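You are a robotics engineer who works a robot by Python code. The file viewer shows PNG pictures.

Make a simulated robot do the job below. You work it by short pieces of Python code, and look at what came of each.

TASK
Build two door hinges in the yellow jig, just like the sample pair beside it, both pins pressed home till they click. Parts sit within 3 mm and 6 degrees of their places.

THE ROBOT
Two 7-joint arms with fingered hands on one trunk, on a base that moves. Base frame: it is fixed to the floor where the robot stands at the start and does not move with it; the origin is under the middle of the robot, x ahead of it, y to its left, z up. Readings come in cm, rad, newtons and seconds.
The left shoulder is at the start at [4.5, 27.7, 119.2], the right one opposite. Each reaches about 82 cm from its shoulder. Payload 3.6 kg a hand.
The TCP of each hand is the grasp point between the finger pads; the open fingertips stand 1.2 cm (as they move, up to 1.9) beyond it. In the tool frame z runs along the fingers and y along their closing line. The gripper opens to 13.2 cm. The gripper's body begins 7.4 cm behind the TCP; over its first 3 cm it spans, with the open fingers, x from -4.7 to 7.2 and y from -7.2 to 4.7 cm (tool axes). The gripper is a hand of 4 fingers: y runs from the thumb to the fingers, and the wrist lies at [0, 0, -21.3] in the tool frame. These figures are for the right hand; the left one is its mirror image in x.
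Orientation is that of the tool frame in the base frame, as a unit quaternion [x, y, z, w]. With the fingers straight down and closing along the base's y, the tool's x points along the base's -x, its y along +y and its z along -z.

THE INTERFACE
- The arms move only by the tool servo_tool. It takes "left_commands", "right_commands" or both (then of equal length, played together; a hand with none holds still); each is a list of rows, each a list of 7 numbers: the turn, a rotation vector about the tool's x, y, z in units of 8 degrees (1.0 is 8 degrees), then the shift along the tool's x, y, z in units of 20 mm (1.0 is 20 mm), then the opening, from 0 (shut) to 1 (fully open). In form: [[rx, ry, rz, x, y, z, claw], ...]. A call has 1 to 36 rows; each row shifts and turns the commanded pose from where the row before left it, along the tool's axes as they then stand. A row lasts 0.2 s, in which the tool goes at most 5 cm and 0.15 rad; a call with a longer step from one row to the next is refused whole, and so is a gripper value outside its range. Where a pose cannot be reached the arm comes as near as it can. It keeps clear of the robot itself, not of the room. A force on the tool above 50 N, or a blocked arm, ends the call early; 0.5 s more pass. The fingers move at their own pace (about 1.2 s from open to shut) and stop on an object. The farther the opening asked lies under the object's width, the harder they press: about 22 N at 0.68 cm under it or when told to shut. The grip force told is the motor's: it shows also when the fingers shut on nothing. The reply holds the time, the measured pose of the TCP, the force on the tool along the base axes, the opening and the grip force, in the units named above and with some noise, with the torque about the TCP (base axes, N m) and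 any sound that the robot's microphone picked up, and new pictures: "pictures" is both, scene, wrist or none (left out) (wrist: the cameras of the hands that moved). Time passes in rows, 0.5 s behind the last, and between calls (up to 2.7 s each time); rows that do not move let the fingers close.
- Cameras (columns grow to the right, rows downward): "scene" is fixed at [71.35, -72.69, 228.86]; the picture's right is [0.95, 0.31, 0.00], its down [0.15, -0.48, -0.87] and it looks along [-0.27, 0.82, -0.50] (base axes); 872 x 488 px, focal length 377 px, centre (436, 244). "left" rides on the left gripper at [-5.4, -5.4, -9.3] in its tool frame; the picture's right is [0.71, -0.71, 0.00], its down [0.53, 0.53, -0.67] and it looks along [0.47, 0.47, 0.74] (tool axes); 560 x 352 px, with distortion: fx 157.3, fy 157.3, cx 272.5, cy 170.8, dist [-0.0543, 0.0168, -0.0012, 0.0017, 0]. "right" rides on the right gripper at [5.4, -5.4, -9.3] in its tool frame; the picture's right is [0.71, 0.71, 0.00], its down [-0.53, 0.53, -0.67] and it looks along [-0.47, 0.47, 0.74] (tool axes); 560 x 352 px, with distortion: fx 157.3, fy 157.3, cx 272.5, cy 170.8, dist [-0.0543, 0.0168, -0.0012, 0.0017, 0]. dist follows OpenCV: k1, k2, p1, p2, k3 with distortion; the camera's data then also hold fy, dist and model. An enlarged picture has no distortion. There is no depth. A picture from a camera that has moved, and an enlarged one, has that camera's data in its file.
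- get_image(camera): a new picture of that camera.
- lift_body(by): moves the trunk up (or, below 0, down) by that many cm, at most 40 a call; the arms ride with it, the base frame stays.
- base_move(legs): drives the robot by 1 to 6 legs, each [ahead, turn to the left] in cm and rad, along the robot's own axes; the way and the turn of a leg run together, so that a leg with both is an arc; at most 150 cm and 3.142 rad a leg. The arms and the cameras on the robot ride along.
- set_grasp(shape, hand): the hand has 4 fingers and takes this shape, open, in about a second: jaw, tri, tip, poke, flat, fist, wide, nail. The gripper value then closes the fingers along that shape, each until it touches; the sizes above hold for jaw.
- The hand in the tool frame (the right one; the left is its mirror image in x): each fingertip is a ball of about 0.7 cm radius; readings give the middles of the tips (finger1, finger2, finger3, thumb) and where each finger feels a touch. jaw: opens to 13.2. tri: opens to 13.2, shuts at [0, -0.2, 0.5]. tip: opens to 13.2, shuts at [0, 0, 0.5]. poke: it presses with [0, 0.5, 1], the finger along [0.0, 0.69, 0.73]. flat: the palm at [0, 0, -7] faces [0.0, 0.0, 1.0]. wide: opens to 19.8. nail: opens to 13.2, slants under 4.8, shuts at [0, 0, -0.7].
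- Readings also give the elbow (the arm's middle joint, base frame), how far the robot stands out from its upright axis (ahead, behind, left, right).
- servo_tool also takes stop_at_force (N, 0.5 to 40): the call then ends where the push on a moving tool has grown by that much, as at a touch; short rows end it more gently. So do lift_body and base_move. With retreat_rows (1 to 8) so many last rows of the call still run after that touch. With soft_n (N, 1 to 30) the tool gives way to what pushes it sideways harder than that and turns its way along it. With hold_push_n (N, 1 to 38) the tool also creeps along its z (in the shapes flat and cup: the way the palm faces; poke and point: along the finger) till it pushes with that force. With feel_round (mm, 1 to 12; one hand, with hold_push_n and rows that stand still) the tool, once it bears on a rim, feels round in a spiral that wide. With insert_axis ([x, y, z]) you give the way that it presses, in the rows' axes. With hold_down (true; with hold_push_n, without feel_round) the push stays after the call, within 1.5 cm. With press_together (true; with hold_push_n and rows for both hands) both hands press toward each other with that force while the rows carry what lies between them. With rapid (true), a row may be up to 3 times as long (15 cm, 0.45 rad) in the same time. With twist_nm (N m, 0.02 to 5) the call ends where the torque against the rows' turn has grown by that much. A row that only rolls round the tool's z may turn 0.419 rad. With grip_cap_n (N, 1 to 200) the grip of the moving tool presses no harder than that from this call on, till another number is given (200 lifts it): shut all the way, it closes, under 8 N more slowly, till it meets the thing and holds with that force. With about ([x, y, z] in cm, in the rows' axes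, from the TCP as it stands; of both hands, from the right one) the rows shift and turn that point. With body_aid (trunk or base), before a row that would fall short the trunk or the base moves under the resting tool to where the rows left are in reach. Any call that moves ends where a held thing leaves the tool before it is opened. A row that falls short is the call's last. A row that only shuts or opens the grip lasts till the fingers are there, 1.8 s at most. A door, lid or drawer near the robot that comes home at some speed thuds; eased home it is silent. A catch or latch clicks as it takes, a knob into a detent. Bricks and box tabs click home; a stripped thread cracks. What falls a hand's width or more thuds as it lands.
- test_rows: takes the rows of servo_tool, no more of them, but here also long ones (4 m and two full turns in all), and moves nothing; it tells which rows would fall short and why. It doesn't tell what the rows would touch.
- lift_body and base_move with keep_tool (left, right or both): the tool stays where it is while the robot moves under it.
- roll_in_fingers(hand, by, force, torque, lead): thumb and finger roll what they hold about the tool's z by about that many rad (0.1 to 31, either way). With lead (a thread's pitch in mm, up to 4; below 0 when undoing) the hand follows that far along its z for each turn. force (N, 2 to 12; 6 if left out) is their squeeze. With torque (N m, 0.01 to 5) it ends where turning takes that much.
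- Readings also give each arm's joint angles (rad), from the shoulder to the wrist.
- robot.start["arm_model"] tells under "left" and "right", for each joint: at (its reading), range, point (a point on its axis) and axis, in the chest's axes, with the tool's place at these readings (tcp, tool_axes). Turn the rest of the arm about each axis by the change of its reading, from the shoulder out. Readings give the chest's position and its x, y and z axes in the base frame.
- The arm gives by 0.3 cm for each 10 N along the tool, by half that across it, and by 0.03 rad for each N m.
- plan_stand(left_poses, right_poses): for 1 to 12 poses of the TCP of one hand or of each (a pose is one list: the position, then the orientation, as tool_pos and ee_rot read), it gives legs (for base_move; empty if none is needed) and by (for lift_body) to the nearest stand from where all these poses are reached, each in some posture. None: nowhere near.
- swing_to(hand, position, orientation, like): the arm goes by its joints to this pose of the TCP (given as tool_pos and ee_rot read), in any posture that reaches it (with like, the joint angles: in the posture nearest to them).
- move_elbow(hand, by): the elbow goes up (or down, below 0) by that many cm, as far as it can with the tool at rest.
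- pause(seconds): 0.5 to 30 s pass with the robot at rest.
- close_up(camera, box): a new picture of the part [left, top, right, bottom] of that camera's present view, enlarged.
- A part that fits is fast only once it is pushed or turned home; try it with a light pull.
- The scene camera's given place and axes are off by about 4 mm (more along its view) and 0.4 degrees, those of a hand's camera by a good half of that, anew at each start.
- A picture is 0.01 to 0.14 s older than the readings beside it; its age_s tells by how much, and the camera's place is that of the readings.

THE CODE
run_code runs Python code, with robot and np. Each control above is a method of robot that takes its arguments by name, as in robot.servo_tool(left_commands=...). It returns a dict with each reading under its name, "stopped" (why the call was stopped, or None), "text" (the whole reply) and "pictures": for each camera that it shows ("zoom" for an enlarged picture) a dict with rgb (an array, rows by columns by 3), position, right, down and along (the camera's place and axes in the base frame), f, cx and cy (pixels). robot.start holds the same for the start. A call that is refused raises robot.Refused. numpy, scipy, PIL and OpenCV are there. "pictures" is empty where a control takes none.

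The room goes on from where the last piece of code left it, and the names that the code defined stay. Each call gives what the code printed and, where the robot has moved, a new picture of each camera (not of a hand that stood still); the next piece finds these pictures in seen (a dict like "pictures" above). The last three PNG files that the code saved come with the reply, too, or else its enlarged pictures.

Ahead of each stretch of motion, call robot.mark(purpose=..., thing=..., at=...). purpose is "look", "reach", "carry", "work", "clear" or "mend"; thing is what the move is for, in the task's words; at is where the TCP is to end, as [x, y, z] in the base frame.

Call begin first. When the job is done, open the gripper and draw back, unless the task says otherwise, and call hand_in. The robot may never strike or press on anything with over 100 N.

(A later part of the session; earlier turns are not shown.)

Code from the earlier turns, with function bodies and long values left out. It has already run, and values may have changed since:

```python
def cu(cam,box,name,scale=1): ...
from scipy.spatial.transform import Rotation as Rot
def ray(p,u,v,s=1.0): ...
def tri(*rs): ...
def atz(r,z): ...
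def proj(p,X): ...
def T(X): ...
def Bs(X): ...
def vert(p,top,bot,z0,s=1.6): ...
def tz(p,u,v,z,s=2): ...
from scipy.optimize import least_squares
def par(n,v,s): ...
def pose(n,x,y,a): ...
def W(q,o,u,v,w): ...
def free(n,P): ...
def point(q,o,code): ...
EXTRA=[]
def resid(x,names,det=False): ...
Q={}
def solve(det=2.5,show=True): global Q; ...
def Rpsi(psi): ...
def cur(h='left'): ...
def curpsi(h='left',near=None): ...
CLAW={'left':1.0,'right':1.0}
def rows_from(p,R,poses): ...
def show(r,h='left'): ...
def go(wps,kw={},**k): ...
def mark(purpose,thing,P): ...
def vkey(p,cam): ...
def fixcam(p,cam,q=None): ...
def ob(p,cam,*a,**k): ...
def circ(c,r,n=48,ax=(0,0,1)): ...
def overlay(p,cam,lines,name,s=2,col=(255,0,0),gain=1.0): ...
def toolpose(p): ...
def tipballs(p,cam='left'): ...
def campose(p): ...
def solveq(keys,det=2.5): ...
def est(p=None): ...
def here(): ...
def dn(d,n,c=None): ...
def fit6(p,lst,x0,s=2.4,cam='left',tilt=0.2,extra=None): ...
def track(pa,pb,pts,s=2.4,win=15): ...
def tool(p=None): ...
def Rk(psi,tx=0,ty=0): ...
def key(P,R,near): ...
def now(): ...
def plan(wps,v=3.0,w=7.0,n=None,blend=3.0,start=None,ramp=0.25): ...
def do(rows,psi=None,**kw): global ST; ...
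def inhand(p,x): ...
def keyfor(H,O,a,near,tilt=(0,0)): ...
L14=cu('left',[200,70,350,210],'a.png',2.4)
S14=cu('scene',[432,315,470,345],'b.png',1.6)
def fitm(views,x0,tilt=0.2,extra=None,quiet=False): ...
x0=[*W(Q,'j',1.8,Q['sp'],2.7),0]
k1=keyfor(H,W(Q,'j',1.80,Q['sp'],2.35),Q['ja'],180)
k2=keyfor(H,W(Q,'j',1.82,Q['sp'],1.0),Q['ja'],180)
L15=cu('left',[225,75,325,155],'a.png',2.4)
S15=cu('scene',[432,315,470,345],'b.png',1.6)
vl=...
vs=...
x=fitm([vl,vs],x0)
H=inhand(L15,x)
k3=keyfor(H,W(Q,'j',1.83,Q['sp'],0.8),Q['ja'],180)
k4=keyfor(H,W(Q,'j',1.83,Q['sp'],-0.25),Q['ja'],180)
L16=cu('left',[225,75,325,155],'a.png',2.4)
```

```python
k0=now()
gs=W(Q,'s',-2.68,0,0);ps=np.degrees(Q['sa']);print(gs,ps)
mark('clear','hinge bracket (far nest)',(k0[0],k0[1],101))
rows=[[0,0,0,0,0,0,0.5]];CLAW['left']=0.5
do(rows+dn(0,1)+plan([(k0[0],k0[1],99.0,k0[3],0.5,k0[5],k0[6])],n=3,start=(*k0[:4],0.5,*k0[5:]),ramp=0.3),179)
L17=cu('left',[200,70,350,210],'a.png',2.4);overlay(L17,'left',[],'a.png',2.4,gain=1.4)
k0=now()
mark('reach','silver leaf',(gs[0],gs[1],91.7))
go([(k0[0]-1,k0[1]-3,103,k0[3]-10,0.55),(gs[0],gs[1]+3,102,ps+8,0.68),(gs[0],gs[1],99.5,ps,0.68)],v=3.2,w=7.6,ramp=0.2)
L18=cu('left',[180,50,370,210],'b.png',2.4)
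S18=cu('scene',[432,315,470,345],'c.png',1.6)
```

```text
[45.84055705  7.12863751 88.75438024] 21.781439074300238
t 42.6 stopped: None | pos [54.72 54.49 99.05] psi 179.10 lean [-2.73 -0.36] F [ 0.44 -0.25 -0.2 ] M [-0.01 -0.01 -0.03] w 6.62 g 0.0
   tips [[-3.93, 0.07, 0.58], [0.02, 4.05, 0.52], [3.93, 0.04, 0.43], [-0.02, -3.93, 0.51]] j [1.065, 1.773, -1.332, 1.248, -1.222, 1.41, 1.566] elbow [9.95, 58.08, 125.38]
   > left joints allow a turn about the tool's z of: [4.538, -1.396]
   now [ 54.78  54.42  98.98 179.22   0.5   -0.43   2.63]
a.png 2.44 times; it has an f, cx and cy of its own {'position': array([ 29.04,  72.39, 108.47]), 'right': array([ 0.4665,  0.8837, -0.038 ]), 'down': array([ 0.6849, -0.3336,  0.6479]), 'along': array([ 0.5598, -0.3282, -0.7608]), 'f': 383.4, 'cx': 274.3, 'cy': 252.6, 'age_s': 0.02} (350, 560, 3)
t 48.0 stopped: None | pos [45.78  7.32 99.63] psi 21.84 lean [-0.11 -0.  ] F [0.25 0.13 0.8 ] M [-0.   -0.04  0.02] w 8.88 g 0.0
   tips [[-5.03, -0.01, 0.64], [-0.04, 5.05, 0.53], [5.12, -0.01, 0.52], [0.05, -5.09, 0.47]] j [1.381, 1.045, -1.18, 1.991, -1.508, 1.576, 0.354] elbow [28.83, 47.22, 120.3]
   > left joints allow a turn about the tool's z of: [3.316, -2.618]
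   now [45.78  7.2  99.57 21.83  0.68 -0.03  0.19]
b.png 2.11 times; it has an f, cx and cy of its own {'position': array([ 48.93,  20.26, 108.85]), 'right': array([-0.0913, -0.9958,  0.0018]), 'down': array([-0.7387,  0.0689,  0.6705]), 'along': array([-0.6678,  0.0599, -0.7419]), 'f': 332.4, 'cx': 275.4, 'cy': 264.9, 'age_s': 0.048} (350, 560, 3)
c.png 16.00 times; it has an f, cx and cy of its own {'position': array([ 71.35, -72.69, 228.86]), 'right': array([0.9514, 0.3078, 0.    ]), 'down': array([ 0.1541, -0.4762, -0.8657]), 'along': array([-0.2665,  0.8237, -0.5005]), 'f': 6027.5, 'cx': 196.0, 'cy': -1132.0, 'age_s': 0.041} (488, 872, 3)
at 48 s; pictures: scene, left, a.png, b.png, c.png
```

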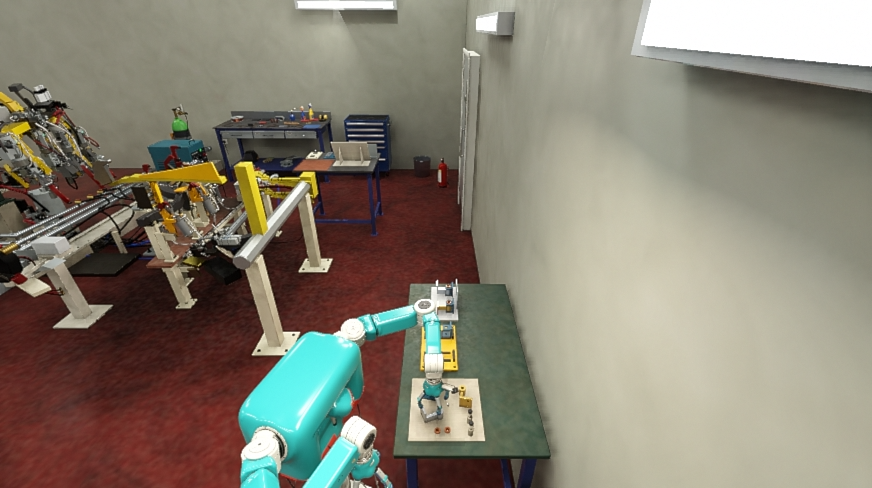

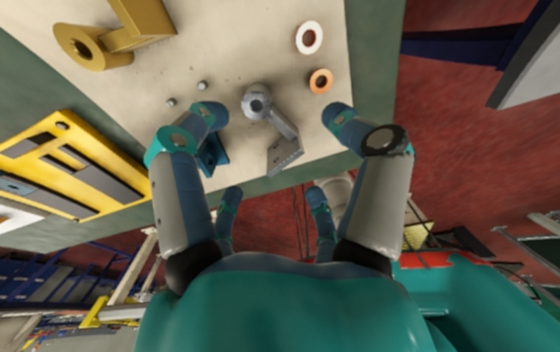

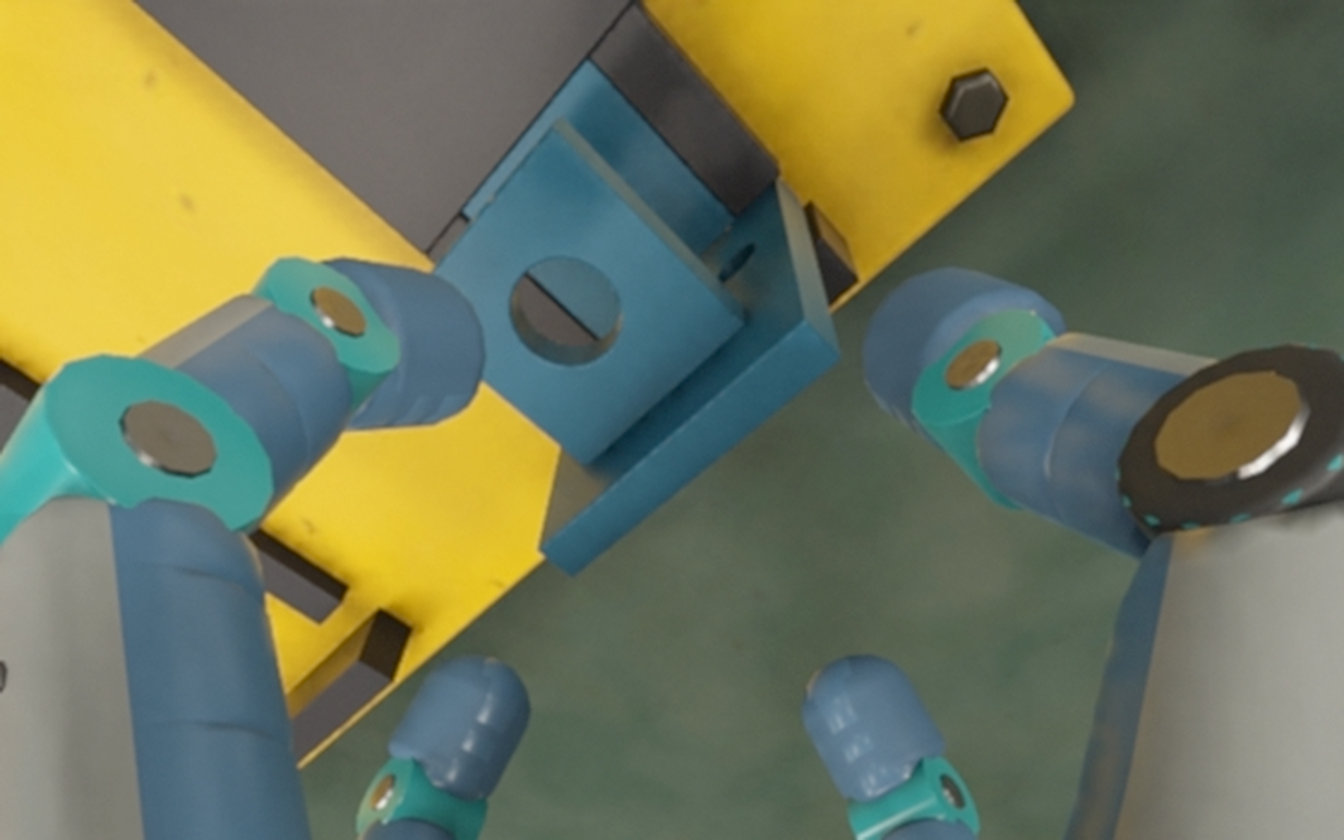

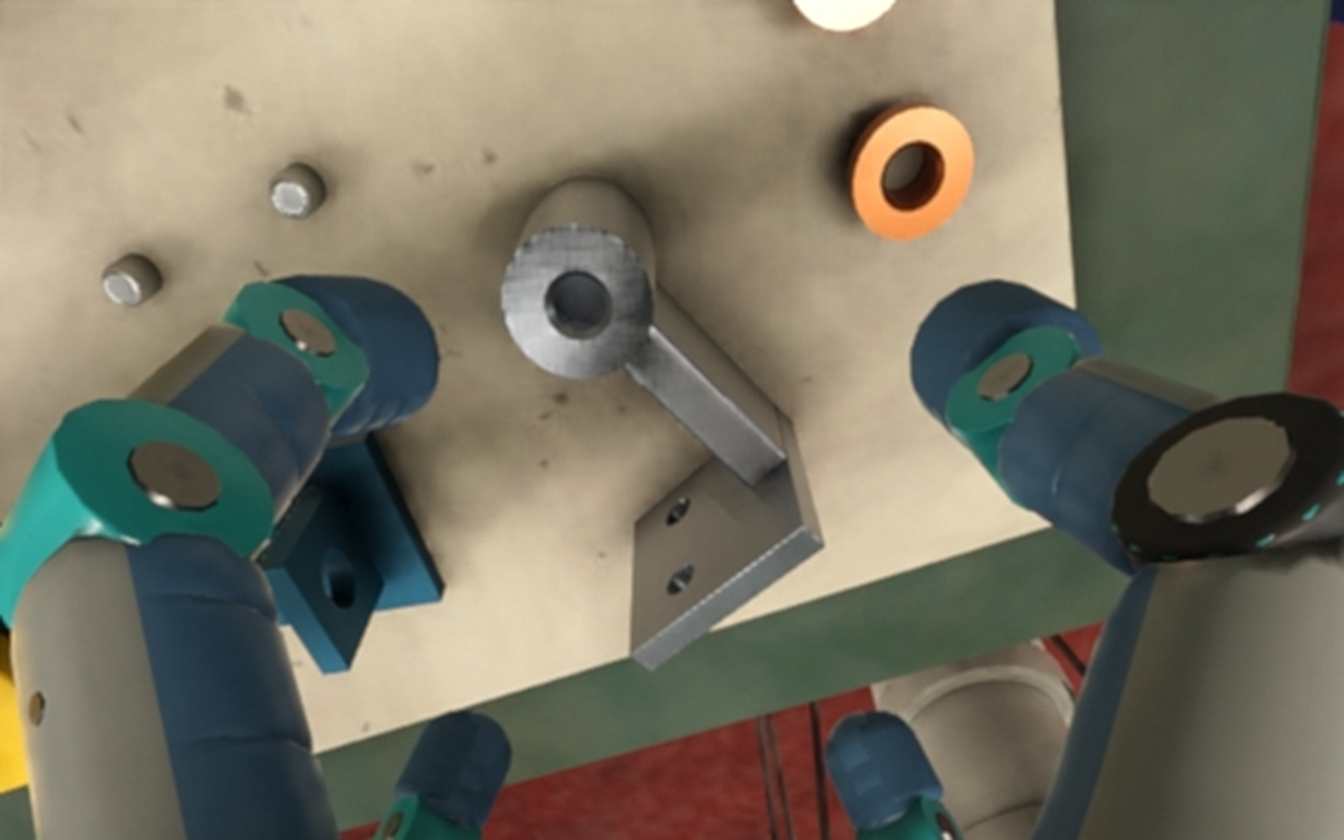

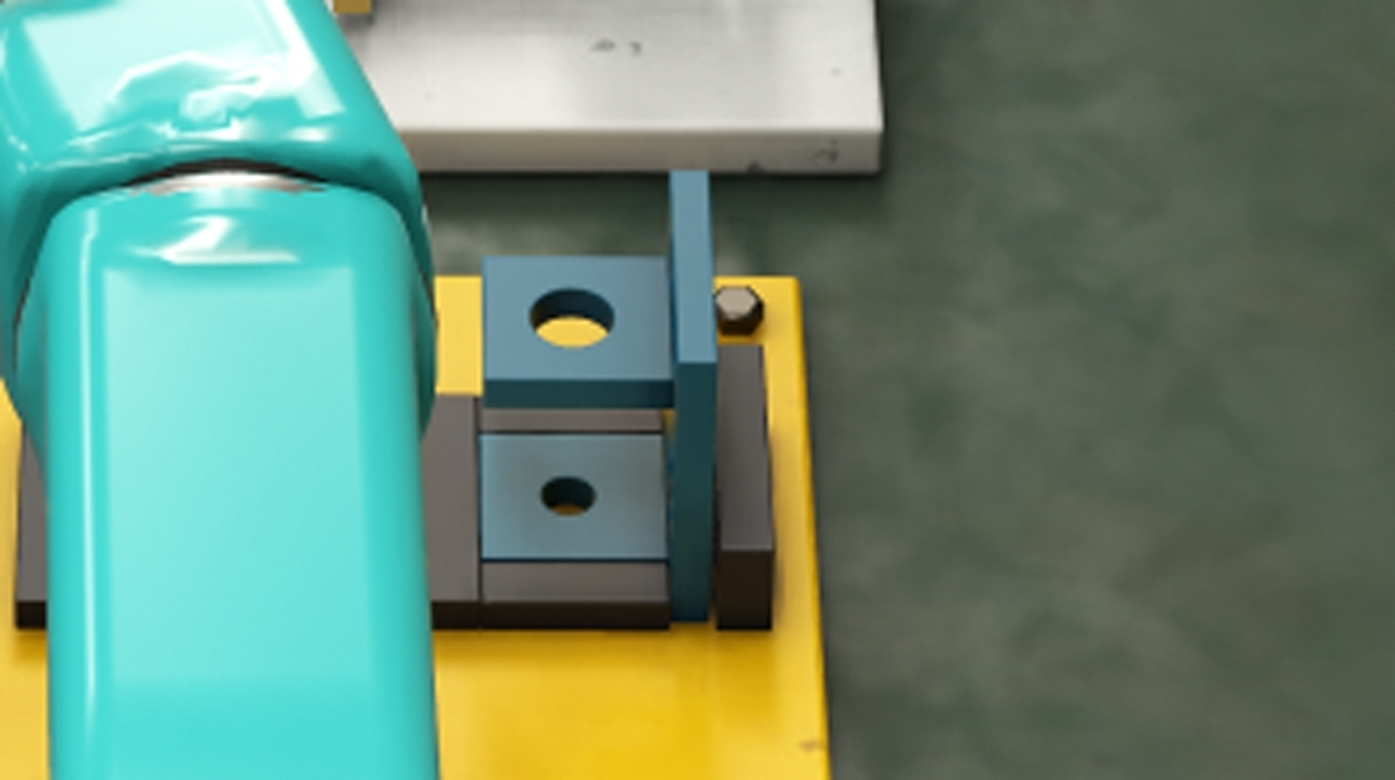

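```python
pose('f',52.2,54.65,-0.01);par('fz',89.48,1);EXTRA.append(lambda q:(q['fz']-q['zj'])/0.01)
ob(L17,'left',2.4,'f',[('-ef,ew,eh',555,129),('0,0,eh',566,310),('eb,pw,ph',804,320),('eb+pt,pw,ph',839,355),('eb+pt,-pw,ph',573,576),('eb,-pw,ph',540,549),('-ef,-ew,et',463,212),('eb,ew,eh',744,321),('eb,-ew,eh',586,465)])
ob(L17,'left',2.4,'j',[('0,sp-padw,padh',426,254),('raill,sp+railin,padh',735,217),('raill,sp+padw,padh',779,174),('raill,railin,padh',320,624),('raill,padw,padh',342,598),('stopx,stopw,0',380,608),('stopx+stopt,stopw,0',413,627),('stopx,stopw,stoph',357,657),('stopx+stopt,stopw,stoph',393,679)])
ob(S18,'scene',1.6,'f',[('-ef,ew,eh',483,256),('-ef,-ew,eh',486,379),('-ef,-ew,eh-et',486,407),('0,0,eh',572,317),('0,0,et',568,495),('eb,pw,ph',670,170),('eb+pt,pw,ph',708,170),('eb,-pw,ph',678,362),('eb+pt,-pw,ph',717,362),('eb+pt,-pw,0',708,622),('-ef,ew,et',480,434),('-ef,-ew,et',482,558)])
ob(L18,'left',2.4,'s',[('0,0,lbh',578,304),('-lx,-lat,lah',784,457),('-lx,lat,lah',751,485),('-lx,lpw,0',635,523),('-lx,-lat,lph',806,527),('-lx-lpt,-lat,lph',824,545),('-lx,lpw,lph',632,653),('-lx-lpt,lpw,lph',651,671),('-lx-lpt,-lat,0',791,416)])
ob(L18,'left',2.4,None,[('u1',913,176),('k2',292,197),('k1',122,287)])
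solveq(['z','j','f','s','l','e','u','g'])
ST=robot.set_grasp(shape='tip',hand='left');CLAW['left']=1.0;show(ST)
S19=cu('scene',[400,350,470,440],'a.png',1.6)
```

```text
left b2 eb,ew,eh [2.2 2.2]
   left j 0,sp-railin,padh [-1.5  2.2]
scenet0=-0.018 scener0=-0.002 scenet1=0.044 scener1=0.009 scenet2=0.385 scener2=0.002 leftt0=-0.184 leftr0=0.000 leftt1=-0.205 leftr1=0.000 leftt2=0.139 leftr2=0.002 ef=1.745 eb=2.033 ew=1.772 eh=5.472 et=0.720 stopx=4.726 stopt=1.073 stoph=2.080 stopw=2.943 sp=14.974 lbr=1.400 lbh=3.726 lah=2.882 lat=0.542 lx=6.047 lpt=0.712 lph=5.706 lpw=4.787 zt=88.744 zj=89.473 jx=50.317 jy=39.668 ja=-0.010 gx=58.293 gy=19.342 ga=1.395 sx=48.321 sy=8.114 sa=0.381 u1_x=47.222 u1_y=1.137 u1_z=90.110 u2_x=51.248 u2_y=1.422 u2_z=90.145 fx=52.255 fy=54.658 fa=-0.009 fz=89.474
t 48.9 stopped: None | pos [45.76  7.35 99.65] psi 21.95 lean [-0.11 -0.12] F [-0.04  0.85 -0.3 ] M [ 0.02 -0.05  0.  ] w 13.17 g 0.1
   tips [[-9.15, -0.02, -0.56], [0.02, 7.35, 0.48], [9.32, -0.04, -0.8], [0.01, -7.17, 0.57]] j [1.381, 1.047, -1.178, 1.993, -1.508, 1.574, 0.356] elbow [29.02, 47.22, 120.4]
a.png 5.42 times; it has an f, cx and cy of its own {'position': array([ 71.35, -72.69, 228.86]), 'right': array([0.9514, 0.3078, 0.    ]), 'down': array([ 0.1541, -0.4762, -0.8657]), 'along': array([-0.2665,  0.8237, -0.5005]), 'f': 2042.7, 'cx': 441.4, 'cy': -574.8, 'age_s': 0.042} (488, 872, 3)
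at 49 s; pictures: scene, left, a.png
```

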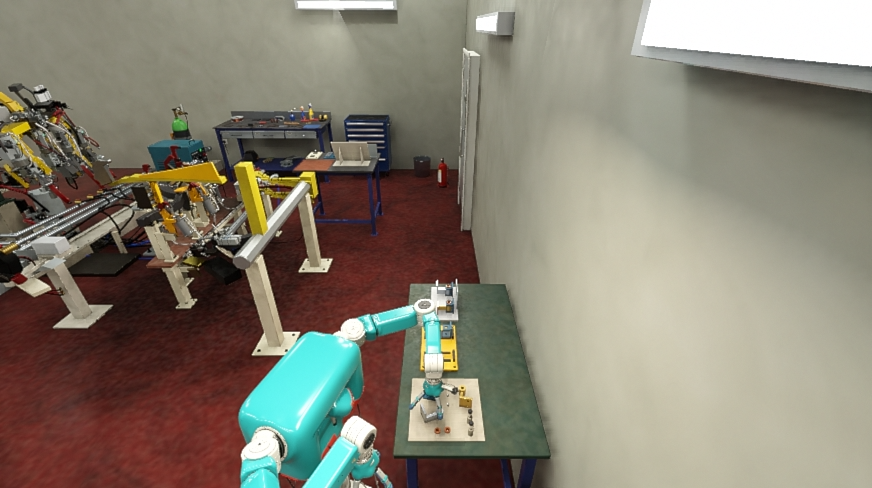

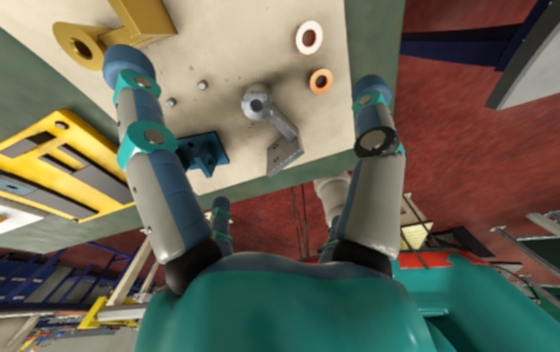

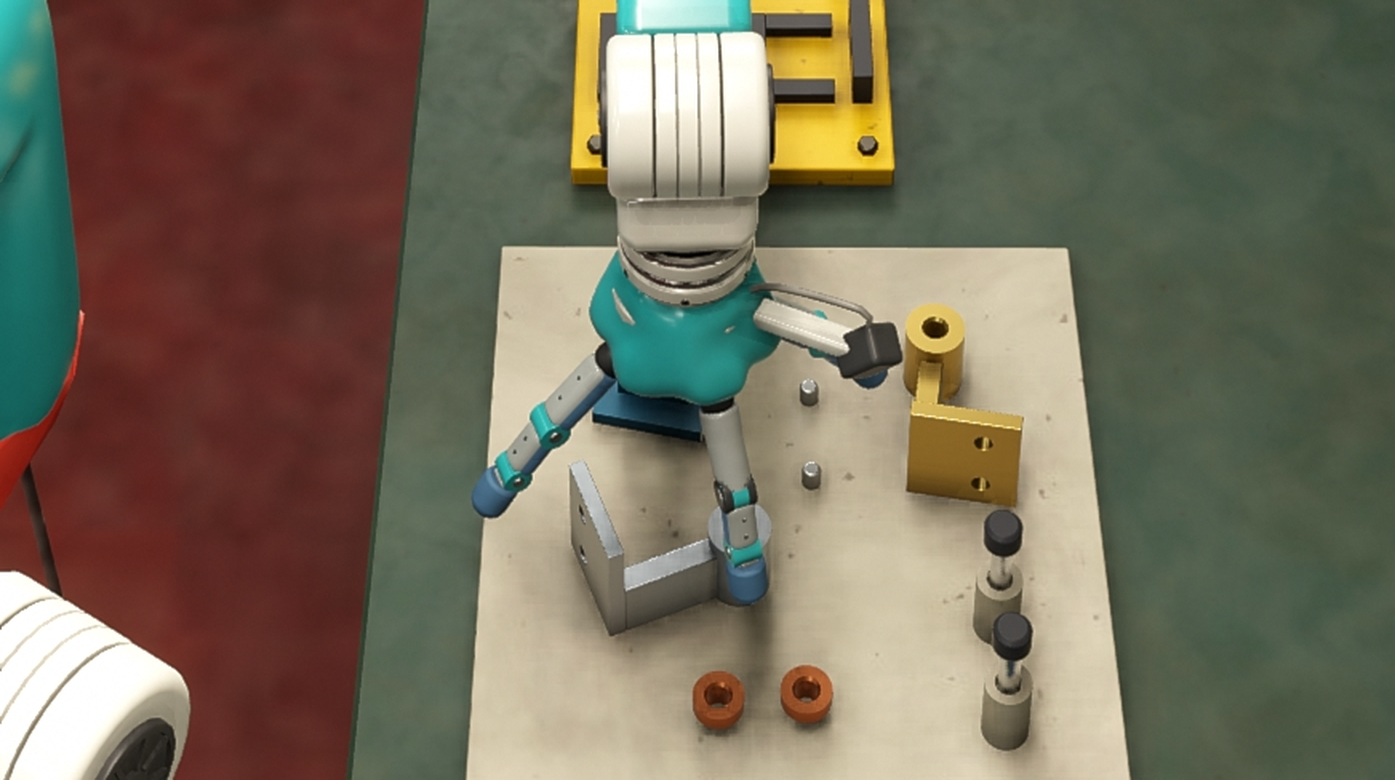

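```python
ST=robot.set_grasp(shape='jaw',hand='left');CLAW['left']=1.0
gs=W(Q,'s',-2.68,0,0);ps=np.degrees(Q['sa'])
rows=plan([(gs[0],gs[1],96.0,ps,0.67),(gs[0],gs[1],Q['zt']+2.9,ps,0.66)],v=1.6,blend=0.5)
do(rows,ps,stop_at_force=5)
L20=cu('left',[180,60,370,220],'a.png',2.4)
```

```text
t 53.3 stopped: None | pos [45.91  7.11 91.53] psi 21.95 lean [-0.23 -0.12] F [ 0.82 -0.06  0.  ] M [ 0.01 -0.    0.  ] w 8.87 g 0.0
   tips [[-5.02, 0.02, 0.53], [-0.05, 5.07, 0.68], [5.06, 0.06, 0.49], [-0.01, -5.13, 0.61]] j [1.257, 0.99, -1.279, 1.967, -1.677, 1.45, 0.354] elbow [29.27, 46.91, 116.99]
   > left joints allow a turn about the tool's z of: [3.316, -2.618]
   now [45.95  7.08 91.64 21.88  0.66 -0.14  0.24]
a.png 2.12 times; it has an f, cx and cy of its own {'position': array([ 49.13,  20.23, 100.92]), 'right': array([-0.0905, -0.9959,  0.0039]), 'down': array([-0.7386,  0.0697,  0.6704]), 'along': array([-0.668 ,  0.0578, -0.7419]), 'f': 333.2, 'cx': 275.3, 'cy': 242.9, 'age_s': 0.033} (350, 560, 3)
at 53 s; pictures: scene, left, a.png
```

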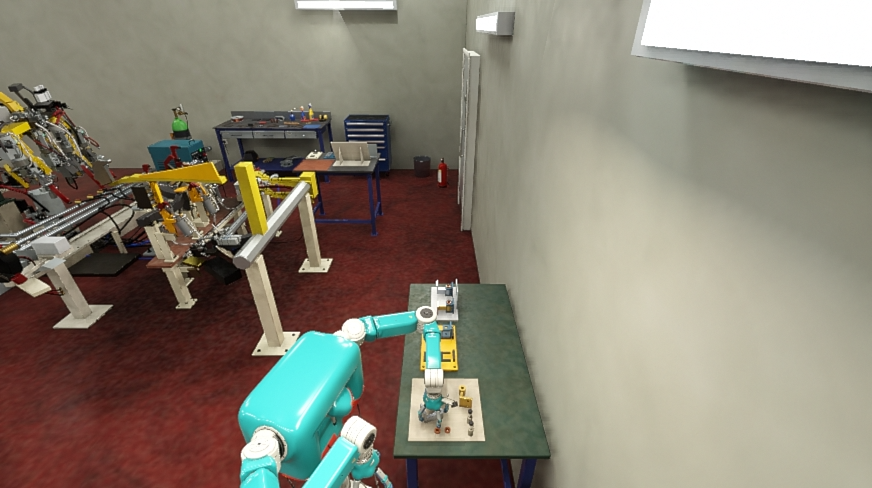

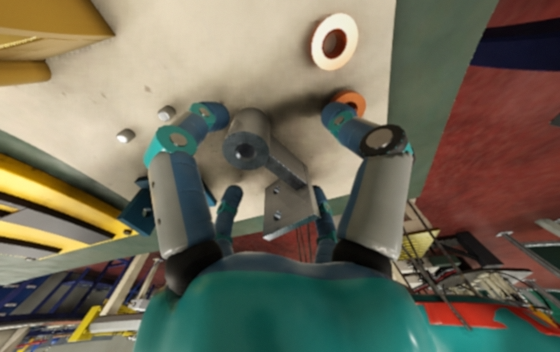

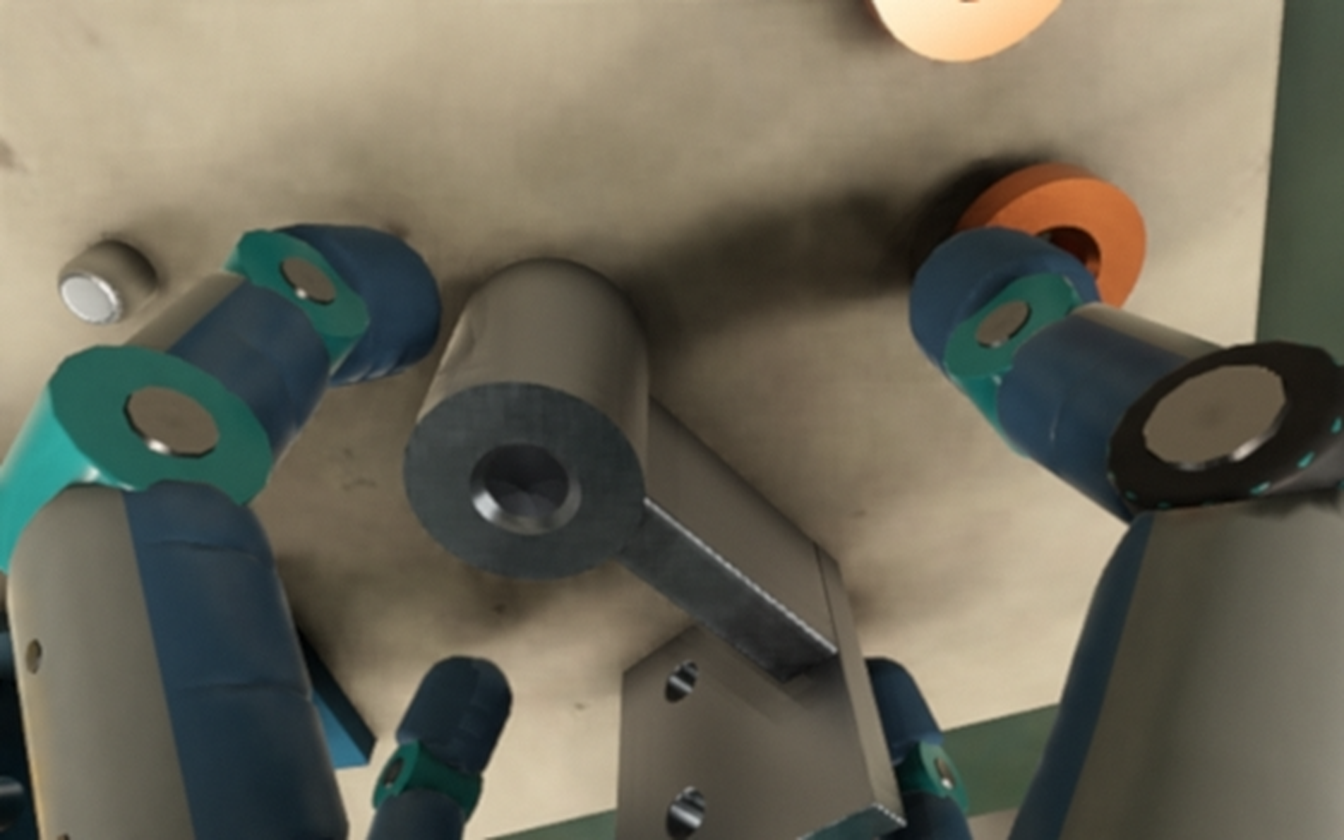

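```python
def shut(n0=8,want=18,**kw):
    global ST
    ST=robot.servo_tool(left_commands=dn(0,n0,0.0),**kw);CLAW['left']=0.0
    for i in range(12):
        if ST['left_grasp_force']>=want: break
        ST=robot.servo_tool(left_commands=dn(0,3,0.0))
    show(ST);return ST['left_grasp_force']>=want
ok=shut(12)
L21=cu('left',[180,60,370,220],'a.png',2.4);overlay(L21,'left',[],'a.png',2.4,gain=1.5)
if ok:
    mark('carry','silver leaf',(43,54.7,93.1))
    do(dn(-0.8,2)+dn(0,3),ps)
    L22=cu('left',[180,60,370,220],'b.png',2.4);overlay(L22,'left',[],'b.png',2.4,gain=1.5)
```

```text
t 58.3 stopped: None | pos [45.92  7.12 91.49] psi 21.95 lean [-0.23 -0.12] F [-0.92  0.4   0.8 ] M [-0.01  0.    0.  ] w 3.24 g 22.0
   tips [[-4.46, 0.03, 0.45], [0.02, 0.92, 0.36], [4.51, -0.1, 0.51], [-0.04, -1.0, 0.43]] j [1.257, 0.99, -1.279, 1.967, -1.677, 1.45, 0.354] elbow [29.27, 46.91, 116.99]
   > left_mean force: [-0.12, 0.0, 0.07]
   > left_touch: [[-4.11, -0.14, 0.47], [0.0, 0.48, 0.36], [4.21, -0.02, 0.52], [0.02, -0.67, 0.38]]
   > right_mean force: [0.13, 0.08, -0.01]
   > left joints allow a turn about the tool's z of: [3.316, -2.618]
a.png 2.12 times; it has an f, cx and cy of its own {'position': array([ 49.14,  20.25, 100.89]), 'right': array([-0.09  , -0.996 ,  0.0041]), 'down': array([-0.7388,  0.0695,  0.6702]), 'along': array([-0.6678,  0.0573, -0.7421]), 'f': 333.2, 'cx': 275.3, 'cy': 242.9, 'age_s': 0.034} (350, 560, 3)
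t 59.4 stopped: None | pos [46.01  7.01 92.35] psi 21.95 lean [-0.11 -0.12] F [ 0.28  0.22 -5.2 ] M [-0.02 -0.05  0.01] w 3.24 g 22.5
   tips [[-4.46, 0.03, 0.45], [0.02, 0.92, 0.36], [4.51, -0.1, 0.51], [-0.04, -1.0, 0.43]] j [1.271, 0.997, -1.269, 1.972, -1.662, 1.463, 0.356] elbow [29.52, 46.82, 117.09]
   > left_mean force: [-0.17, -0.08, -4.94]
   > left_touch: [[-4.17, -0.05, 0.52], [0.01, 0.46, 0.4], [4.16, -0.05, 0.49], [0.07, -0.59, 0.43]]
   > right_mean force: [0.06, -0.22, 0.13]
   > left joints allow a turn about the tool's z of: [3.316, -2.618]
   now [45.94  7.12 92.47 21.86  0.   -0.1   0.1 ]
b.png 2.12 times; it has an f, cx and cy of its own {'position': array([ 49.09,  20.25, 101.76]), 'right': array([-0.0908, -0.9958,  0.0022]), 'down': array([-0.74  ,  0.0691,  0.669 ]), 'along': array([-0.6664,  0.059 , -0.7433]), 'f': 333.2, 'cx': 275.3, 'cy': 242.9, 'age_s': 0.034} (350, 560, 3)
at 59 s; pictures: scene, left, a.png, b.png
```

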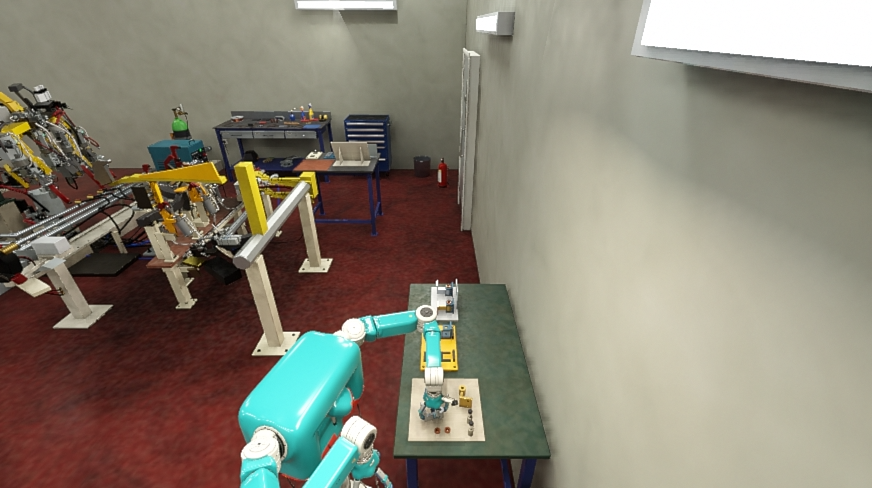

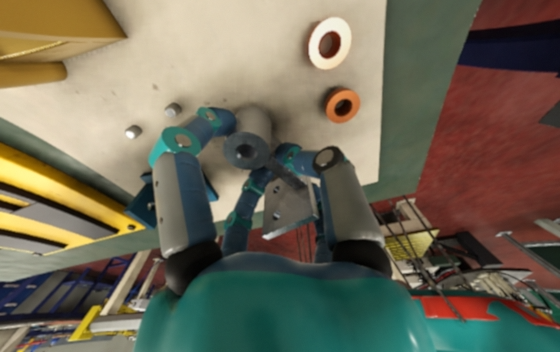

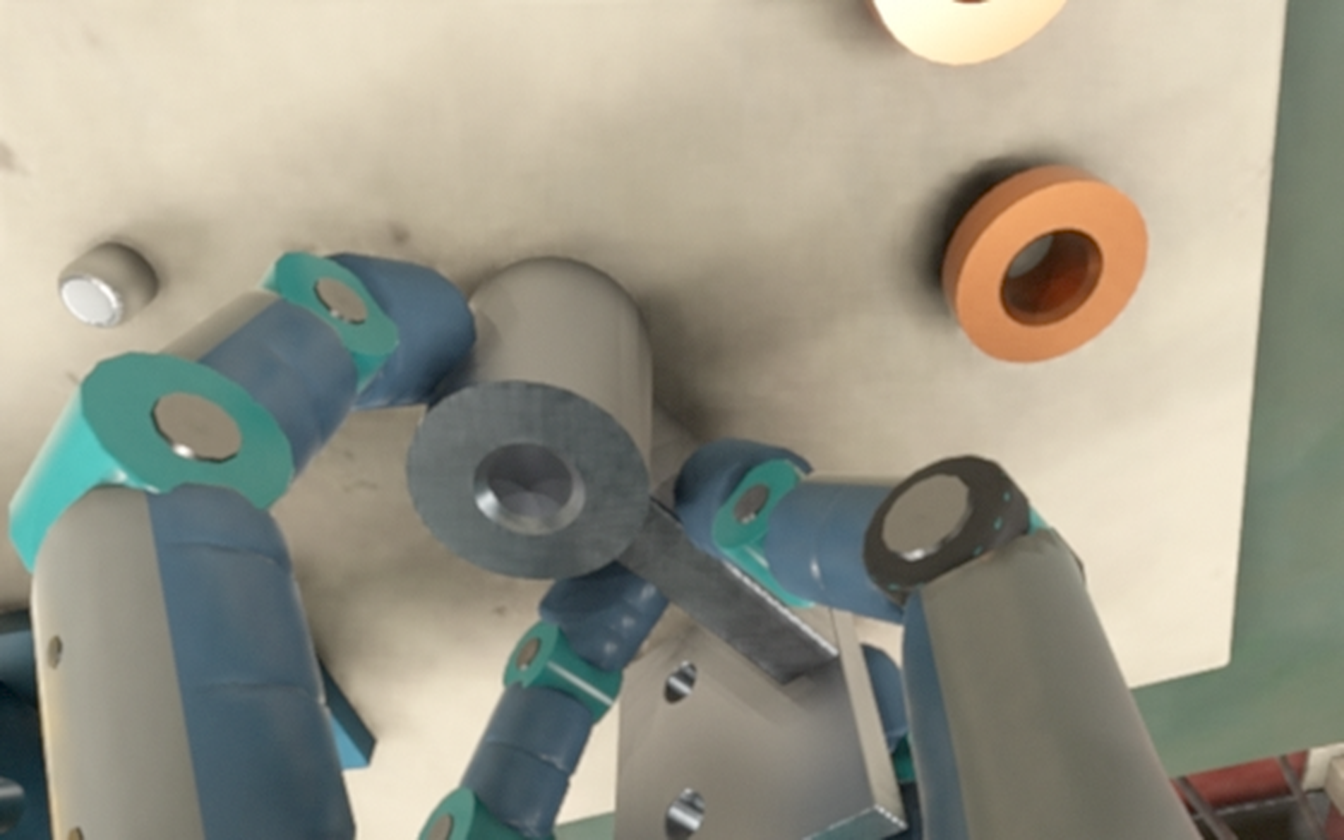

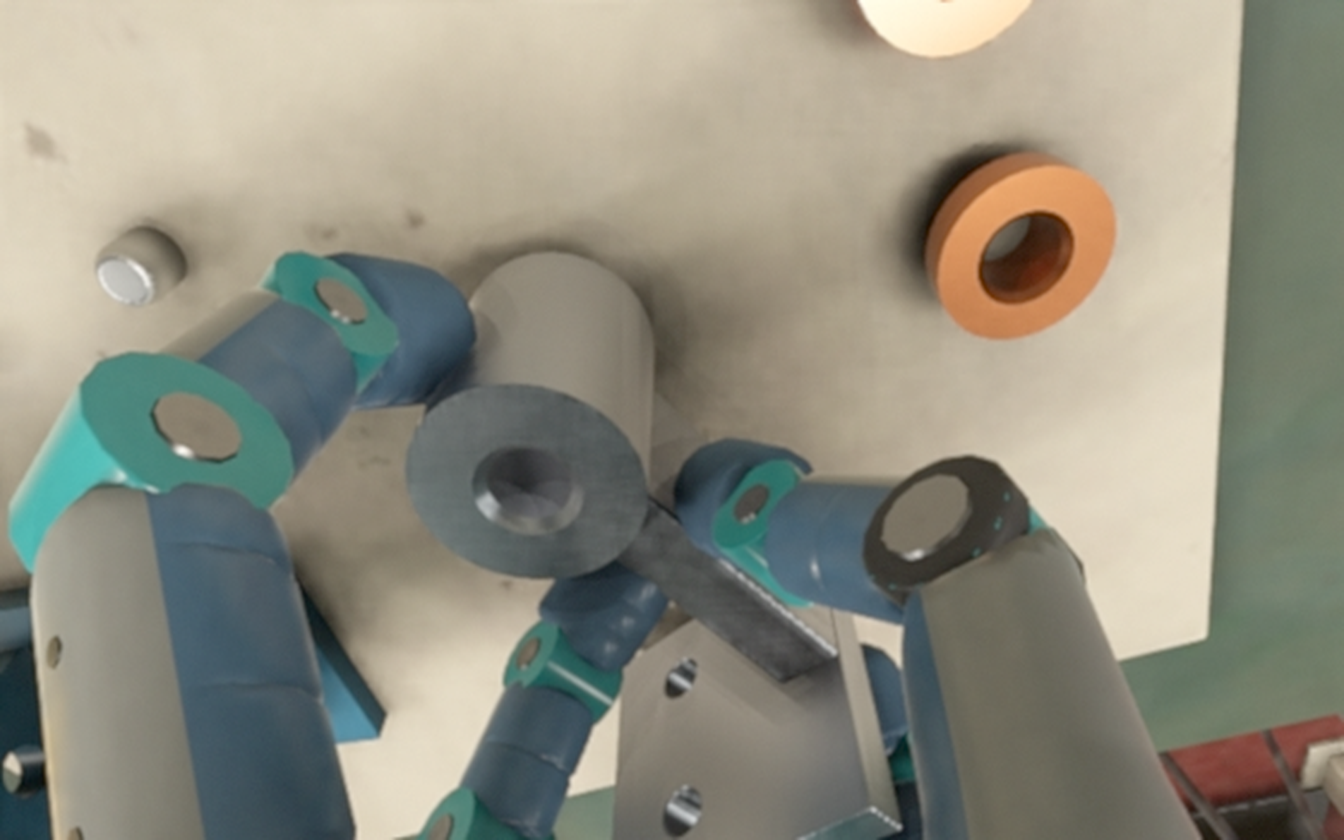

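```python
s0=[Q['sx'],Q['sy'],Q['zt'],Q['sa']];print(s0)
x=fitm([(L21,'left',2.4,2,[('0,0,lbh',529,487),('-lx,-lat,lah',838,652),('-lx,lat,lah',781,684),('-lx,lpw,0',622,675),('-lx,-lat,lph',878,805),('-lx-lpt,-lat,lph',904,823)])],s0,tilt=0.003)
H=inhand(L21,x);print(H[0])
k=keyfor(H,W(Q,'j',-1.45,Q['sp']-3.1,Q['padh']+1.2),Q['ja'],0);print(k)
k0=now()
wps=[(k0[0],k0[1],100.5,k0[3],0),(k[0]-1.0,k[1]-3,100.5,k[3],0,k[5],k[6]),(k[0]-0.3,k[1]-0.3,97,k[3],0,k[5],k[6]),k]
rows=plan(wps,v=2.6,ramp=0.25);print(len(rows),robot.test_rows(left_commands=rows)['text'])
mark('carry','silver leaf',(k[0],k[1],k[2]-1.2))
do(rows,0)
L23=cu('left',[150,20,370,220],'a.png',2.4);overlay(L23,'left',[],'a.png',2.4,gain=1.3)
S23=cu('scene',[425,315,470,355],'b.png',1.6)
```

```text
[np.float64(48.32092793076176), np.float64(8.113786070734497), np.float64(88.7443038024796), np.float64(0.3807192014387623)]
origin [48.461  8.018 88.779] rx,ry,yaw [ 0.11 -0.   20.94] sd [0.04 0.03 0.04] [0.15 0.16 0.27] 
  res [-0.5 -0.   0.7  1.   3.2  0.2 -0.9 -0.7 -1.6 -0.7 -0.5  0.2  0.7 -0. ]
[-2.67435985 -0.07067061  2.818368  ]
[46.32416689 51.61488618 94.18856622  0.40654456  0.         -0.16925271  0.31260969]
27 every row is in reach
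left fingertips at the last pose, as now bent (base frame): [[32.5, 64.8, 93.7], [28.0, 64.2, 93.8], [24.0, 62.0, 93.7], [28.6, 62.4, 93.8]]
t 65.3 stopped: None | pos [46.34 51.74 94.27] psi 0.71 lean [0. 0.] F [ 0.73 -0.03 -4.5 ] M [-0.   -0.04 -0.01] w 3.18 g 22.1
   tips [[-4.46, 0.03, 0.45], [-0.05, 0.87, 0.6], [4.51, -0.1, 0.51], [-0.04, -1.0, 0.43]] j [0.86, 2.023, -1.368, 1.758, -1.216, 1.051, -1.372] elbow [2.98, 57.35, 129.2]
   > left_touch: [[-4.09, -0.07, 0.49], [-0.02, 0.48, 0.5], [4.08, 0.01, 0.47], [0.04, -0.72, 0.46]]
   > left joints allow a turn about the tool's z of: [1.571, -4.363]
   now [46.34 51.77 94.05  0.55  0.   -0.02  0.01]
a.png 1.68 times; it has an f, cx and cy of its own {'position': array([ 34.95,  60.13, 103.35]), 'right': array([-0.4465, -0.8947,  0.0003]), 'down': array([-0.6655,  0.3324,  0.6683]), 'along': array([-0.5981,  0.2982, -0.7439]), 'f': 263.9, 'cx': 303.0, 'cy': 264.1, 'age_s': 0.019} (350, 560, 3)
b.png 12.20 times; it has an f, cx and cy of its own {'position': array([ 71.35, -72.69, 228.86]), 'right': array([0.9514, 0.3078, 0.    ]), 'down': array([ 0.1541, -0.4762, -0.8657]), 'along': array([-0.2665,  0.8237, -0.5005]), 'f': 4596.0, 'cx': 295.7, 'cy': -866.2, 'age_s': 0.046} (488, 872, 3)
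at 65 s; pictures: scene, left, a.png, b.png
```

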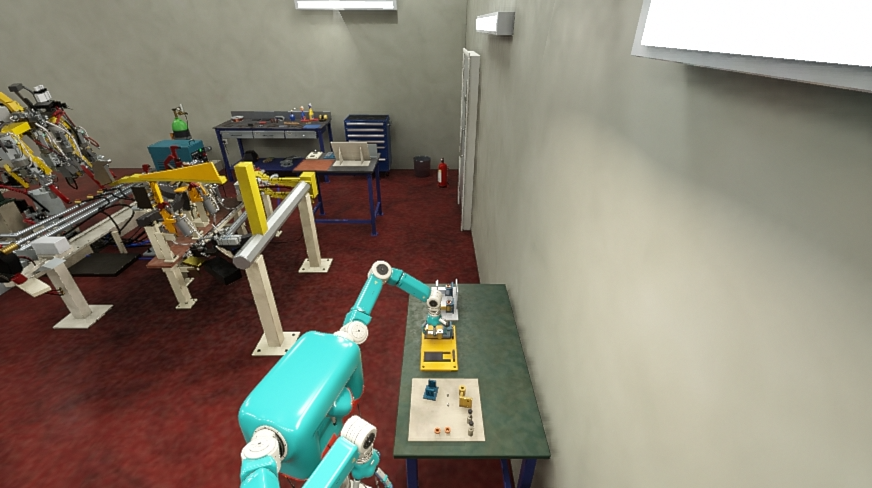

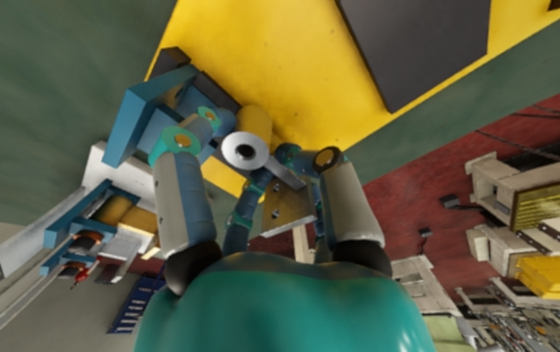

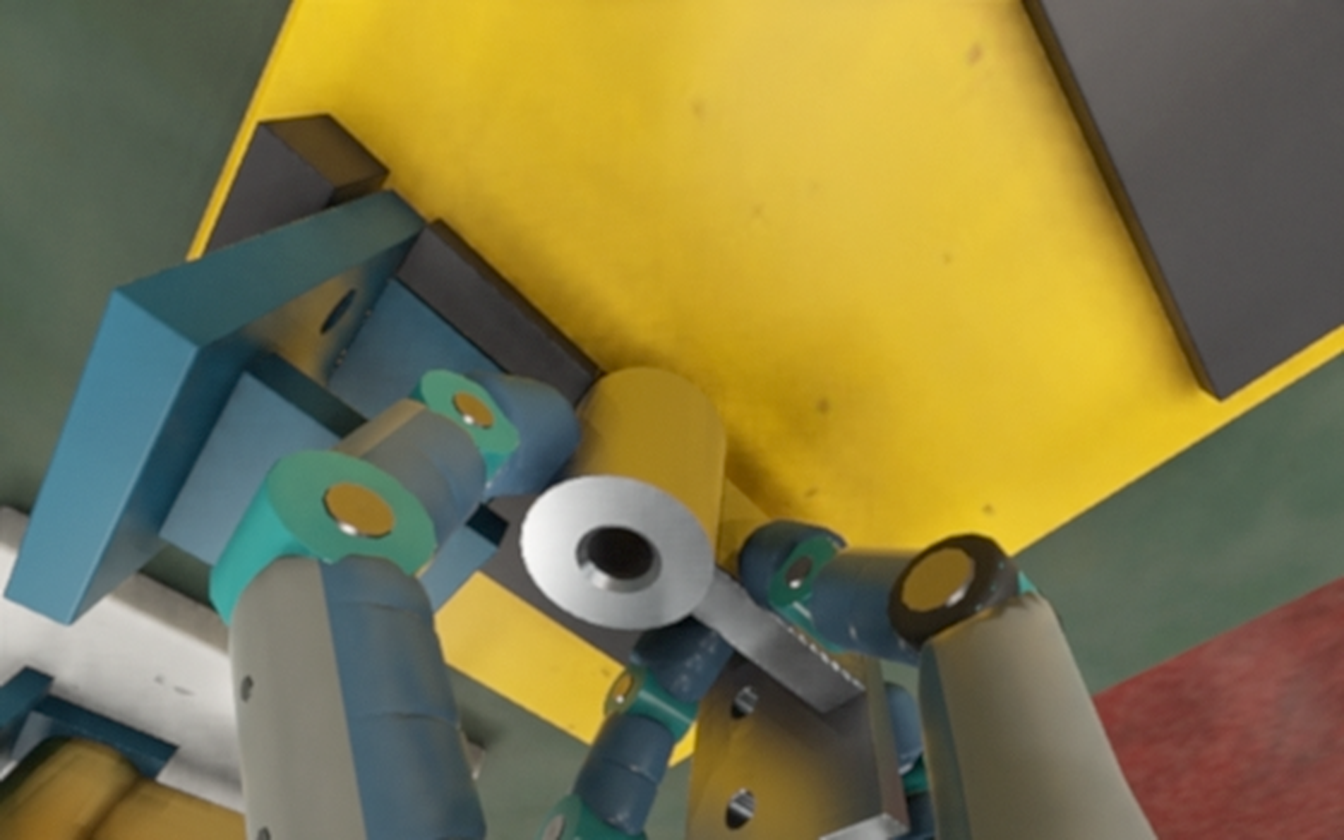

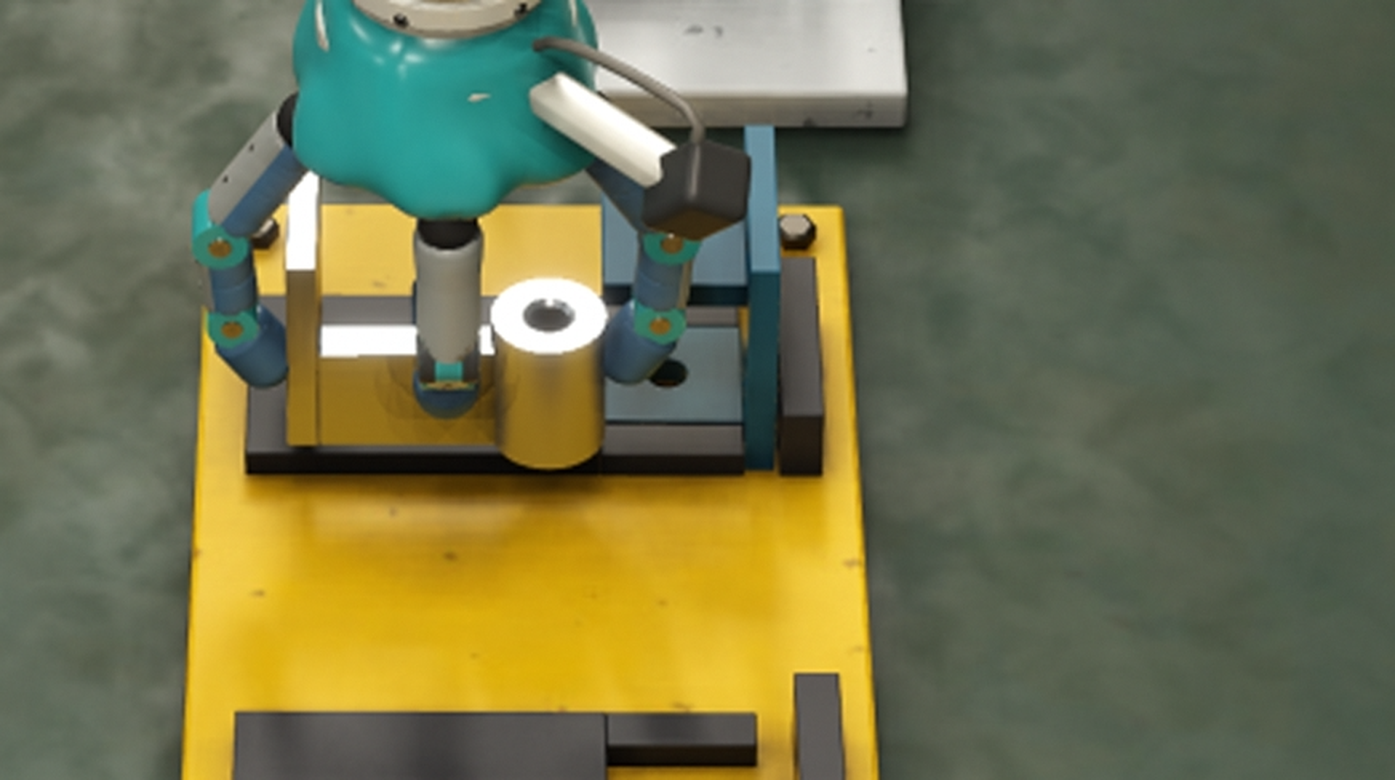

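```python
k0=now();k1=k0.copy();k1[2]-=0.65;k1[1]-=0.08;k2=k1.copy();k2[2]-=0.75
do(plan([k1],n=2)+plan([k2],n=5,start=k1,ramp=0.05),0,stop_at_force=5)
L24=cu('left',[150,20,370,220],'a.png',2.4);overlay(L24,'left',[],'a.png',2.4,gain=1.3)
L24b=cu('left',[20,160,170,300],'b.png',2.4);overlay(L24b,'left',[],'b.png',2.4,gain=1.3)
S24=cu('scene',[425,315,470,355],'c.png',1.6)
```

```text
t 67.3 stopped: stopped in row 7 (left hand): the force on the tool changed by as much as was asked; the commanded pose now lies on the row's line, as far along as the tool got | pos [46.23 51.61 93.16] psi 0.71 lean [0.02 0.11] F [-0.57 -0.45 -2.4 ] M [-0.01 -0.05 -0.02] w 3.13 g 22.1
   tips [[-4.46, 0.03, 0.45], [-0.05, 0.87, 0.6], [4.47, -0.05, 0.45], [-0.03, -1.01, 0.48]] j [0.845, 2.007, -1.375, 1.758, -1.229, 1.023, -1.361] elbow [3.57, 57.68, 128.83]
   > left_touch: [[-4.1, -0.07, 0.43], [0.03, 0.51, 0.51], [4.12, 0.04, 0.42], [0.1, -0.67, 0.53]]
   > left joints allow a turn about the tool's z of: [1.571, -4.363]
   > stopped in row 7 (left hand): the force on the tool changed by as much as was asked; the commanded pose now lies on the row's line, as far along as the tool got
   now [46.35 51.6  93.13  0.6   0.    0.2  -0.09]
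a.png 1.68 times; it has an f, cx and cy of its own {'position': array([ 35.01,  59.94, 102.42]), 'right': array([-0.4457, -0.8952, -0.0036]), 'down': array([-0.6661,  0.329 ,  0.6694]), 'along': array([-0.5981,  0.3007, -0.7429]), 'f': 263.9, 'cx': 303.0, 'cy': 264.1, 'age_s': 0.036} (350, 560, 3)
b.png 2.38 times; it has an f, cx and cy of its own {'position': array([ 35.01,  59.94, 102.42]), 'right': array([-0.4457, -0.8952, -0.0036]), 'down': array([-0.6661,  0.329 ,  0.6694]), 'along': array([-0.5981,  0.3007, -0.7429]), 'f': 374.9, 'cx': 715.6, 'cy': 26.2, 'age_s': 0.036} (350, 560, 3)
c.png 12.20 times; it has an f, cx and cy of its own {'position': array([ 71.35, -72.69, 228.86]), 'right': array([0.9514, 0.3078, 0.    ]), 'down': array([ 0.1541, -0.4762, -0.8657]), 'along': array([-0.2665,  0.8237, -0.5005]), 'f': 4596.0, 'cx': 295.7, 'cy': -866.2, 'age_s': 0.029} (488, 872, 3)
at 67 s; pictures: scene, left, a.png, b.png, c.png
```

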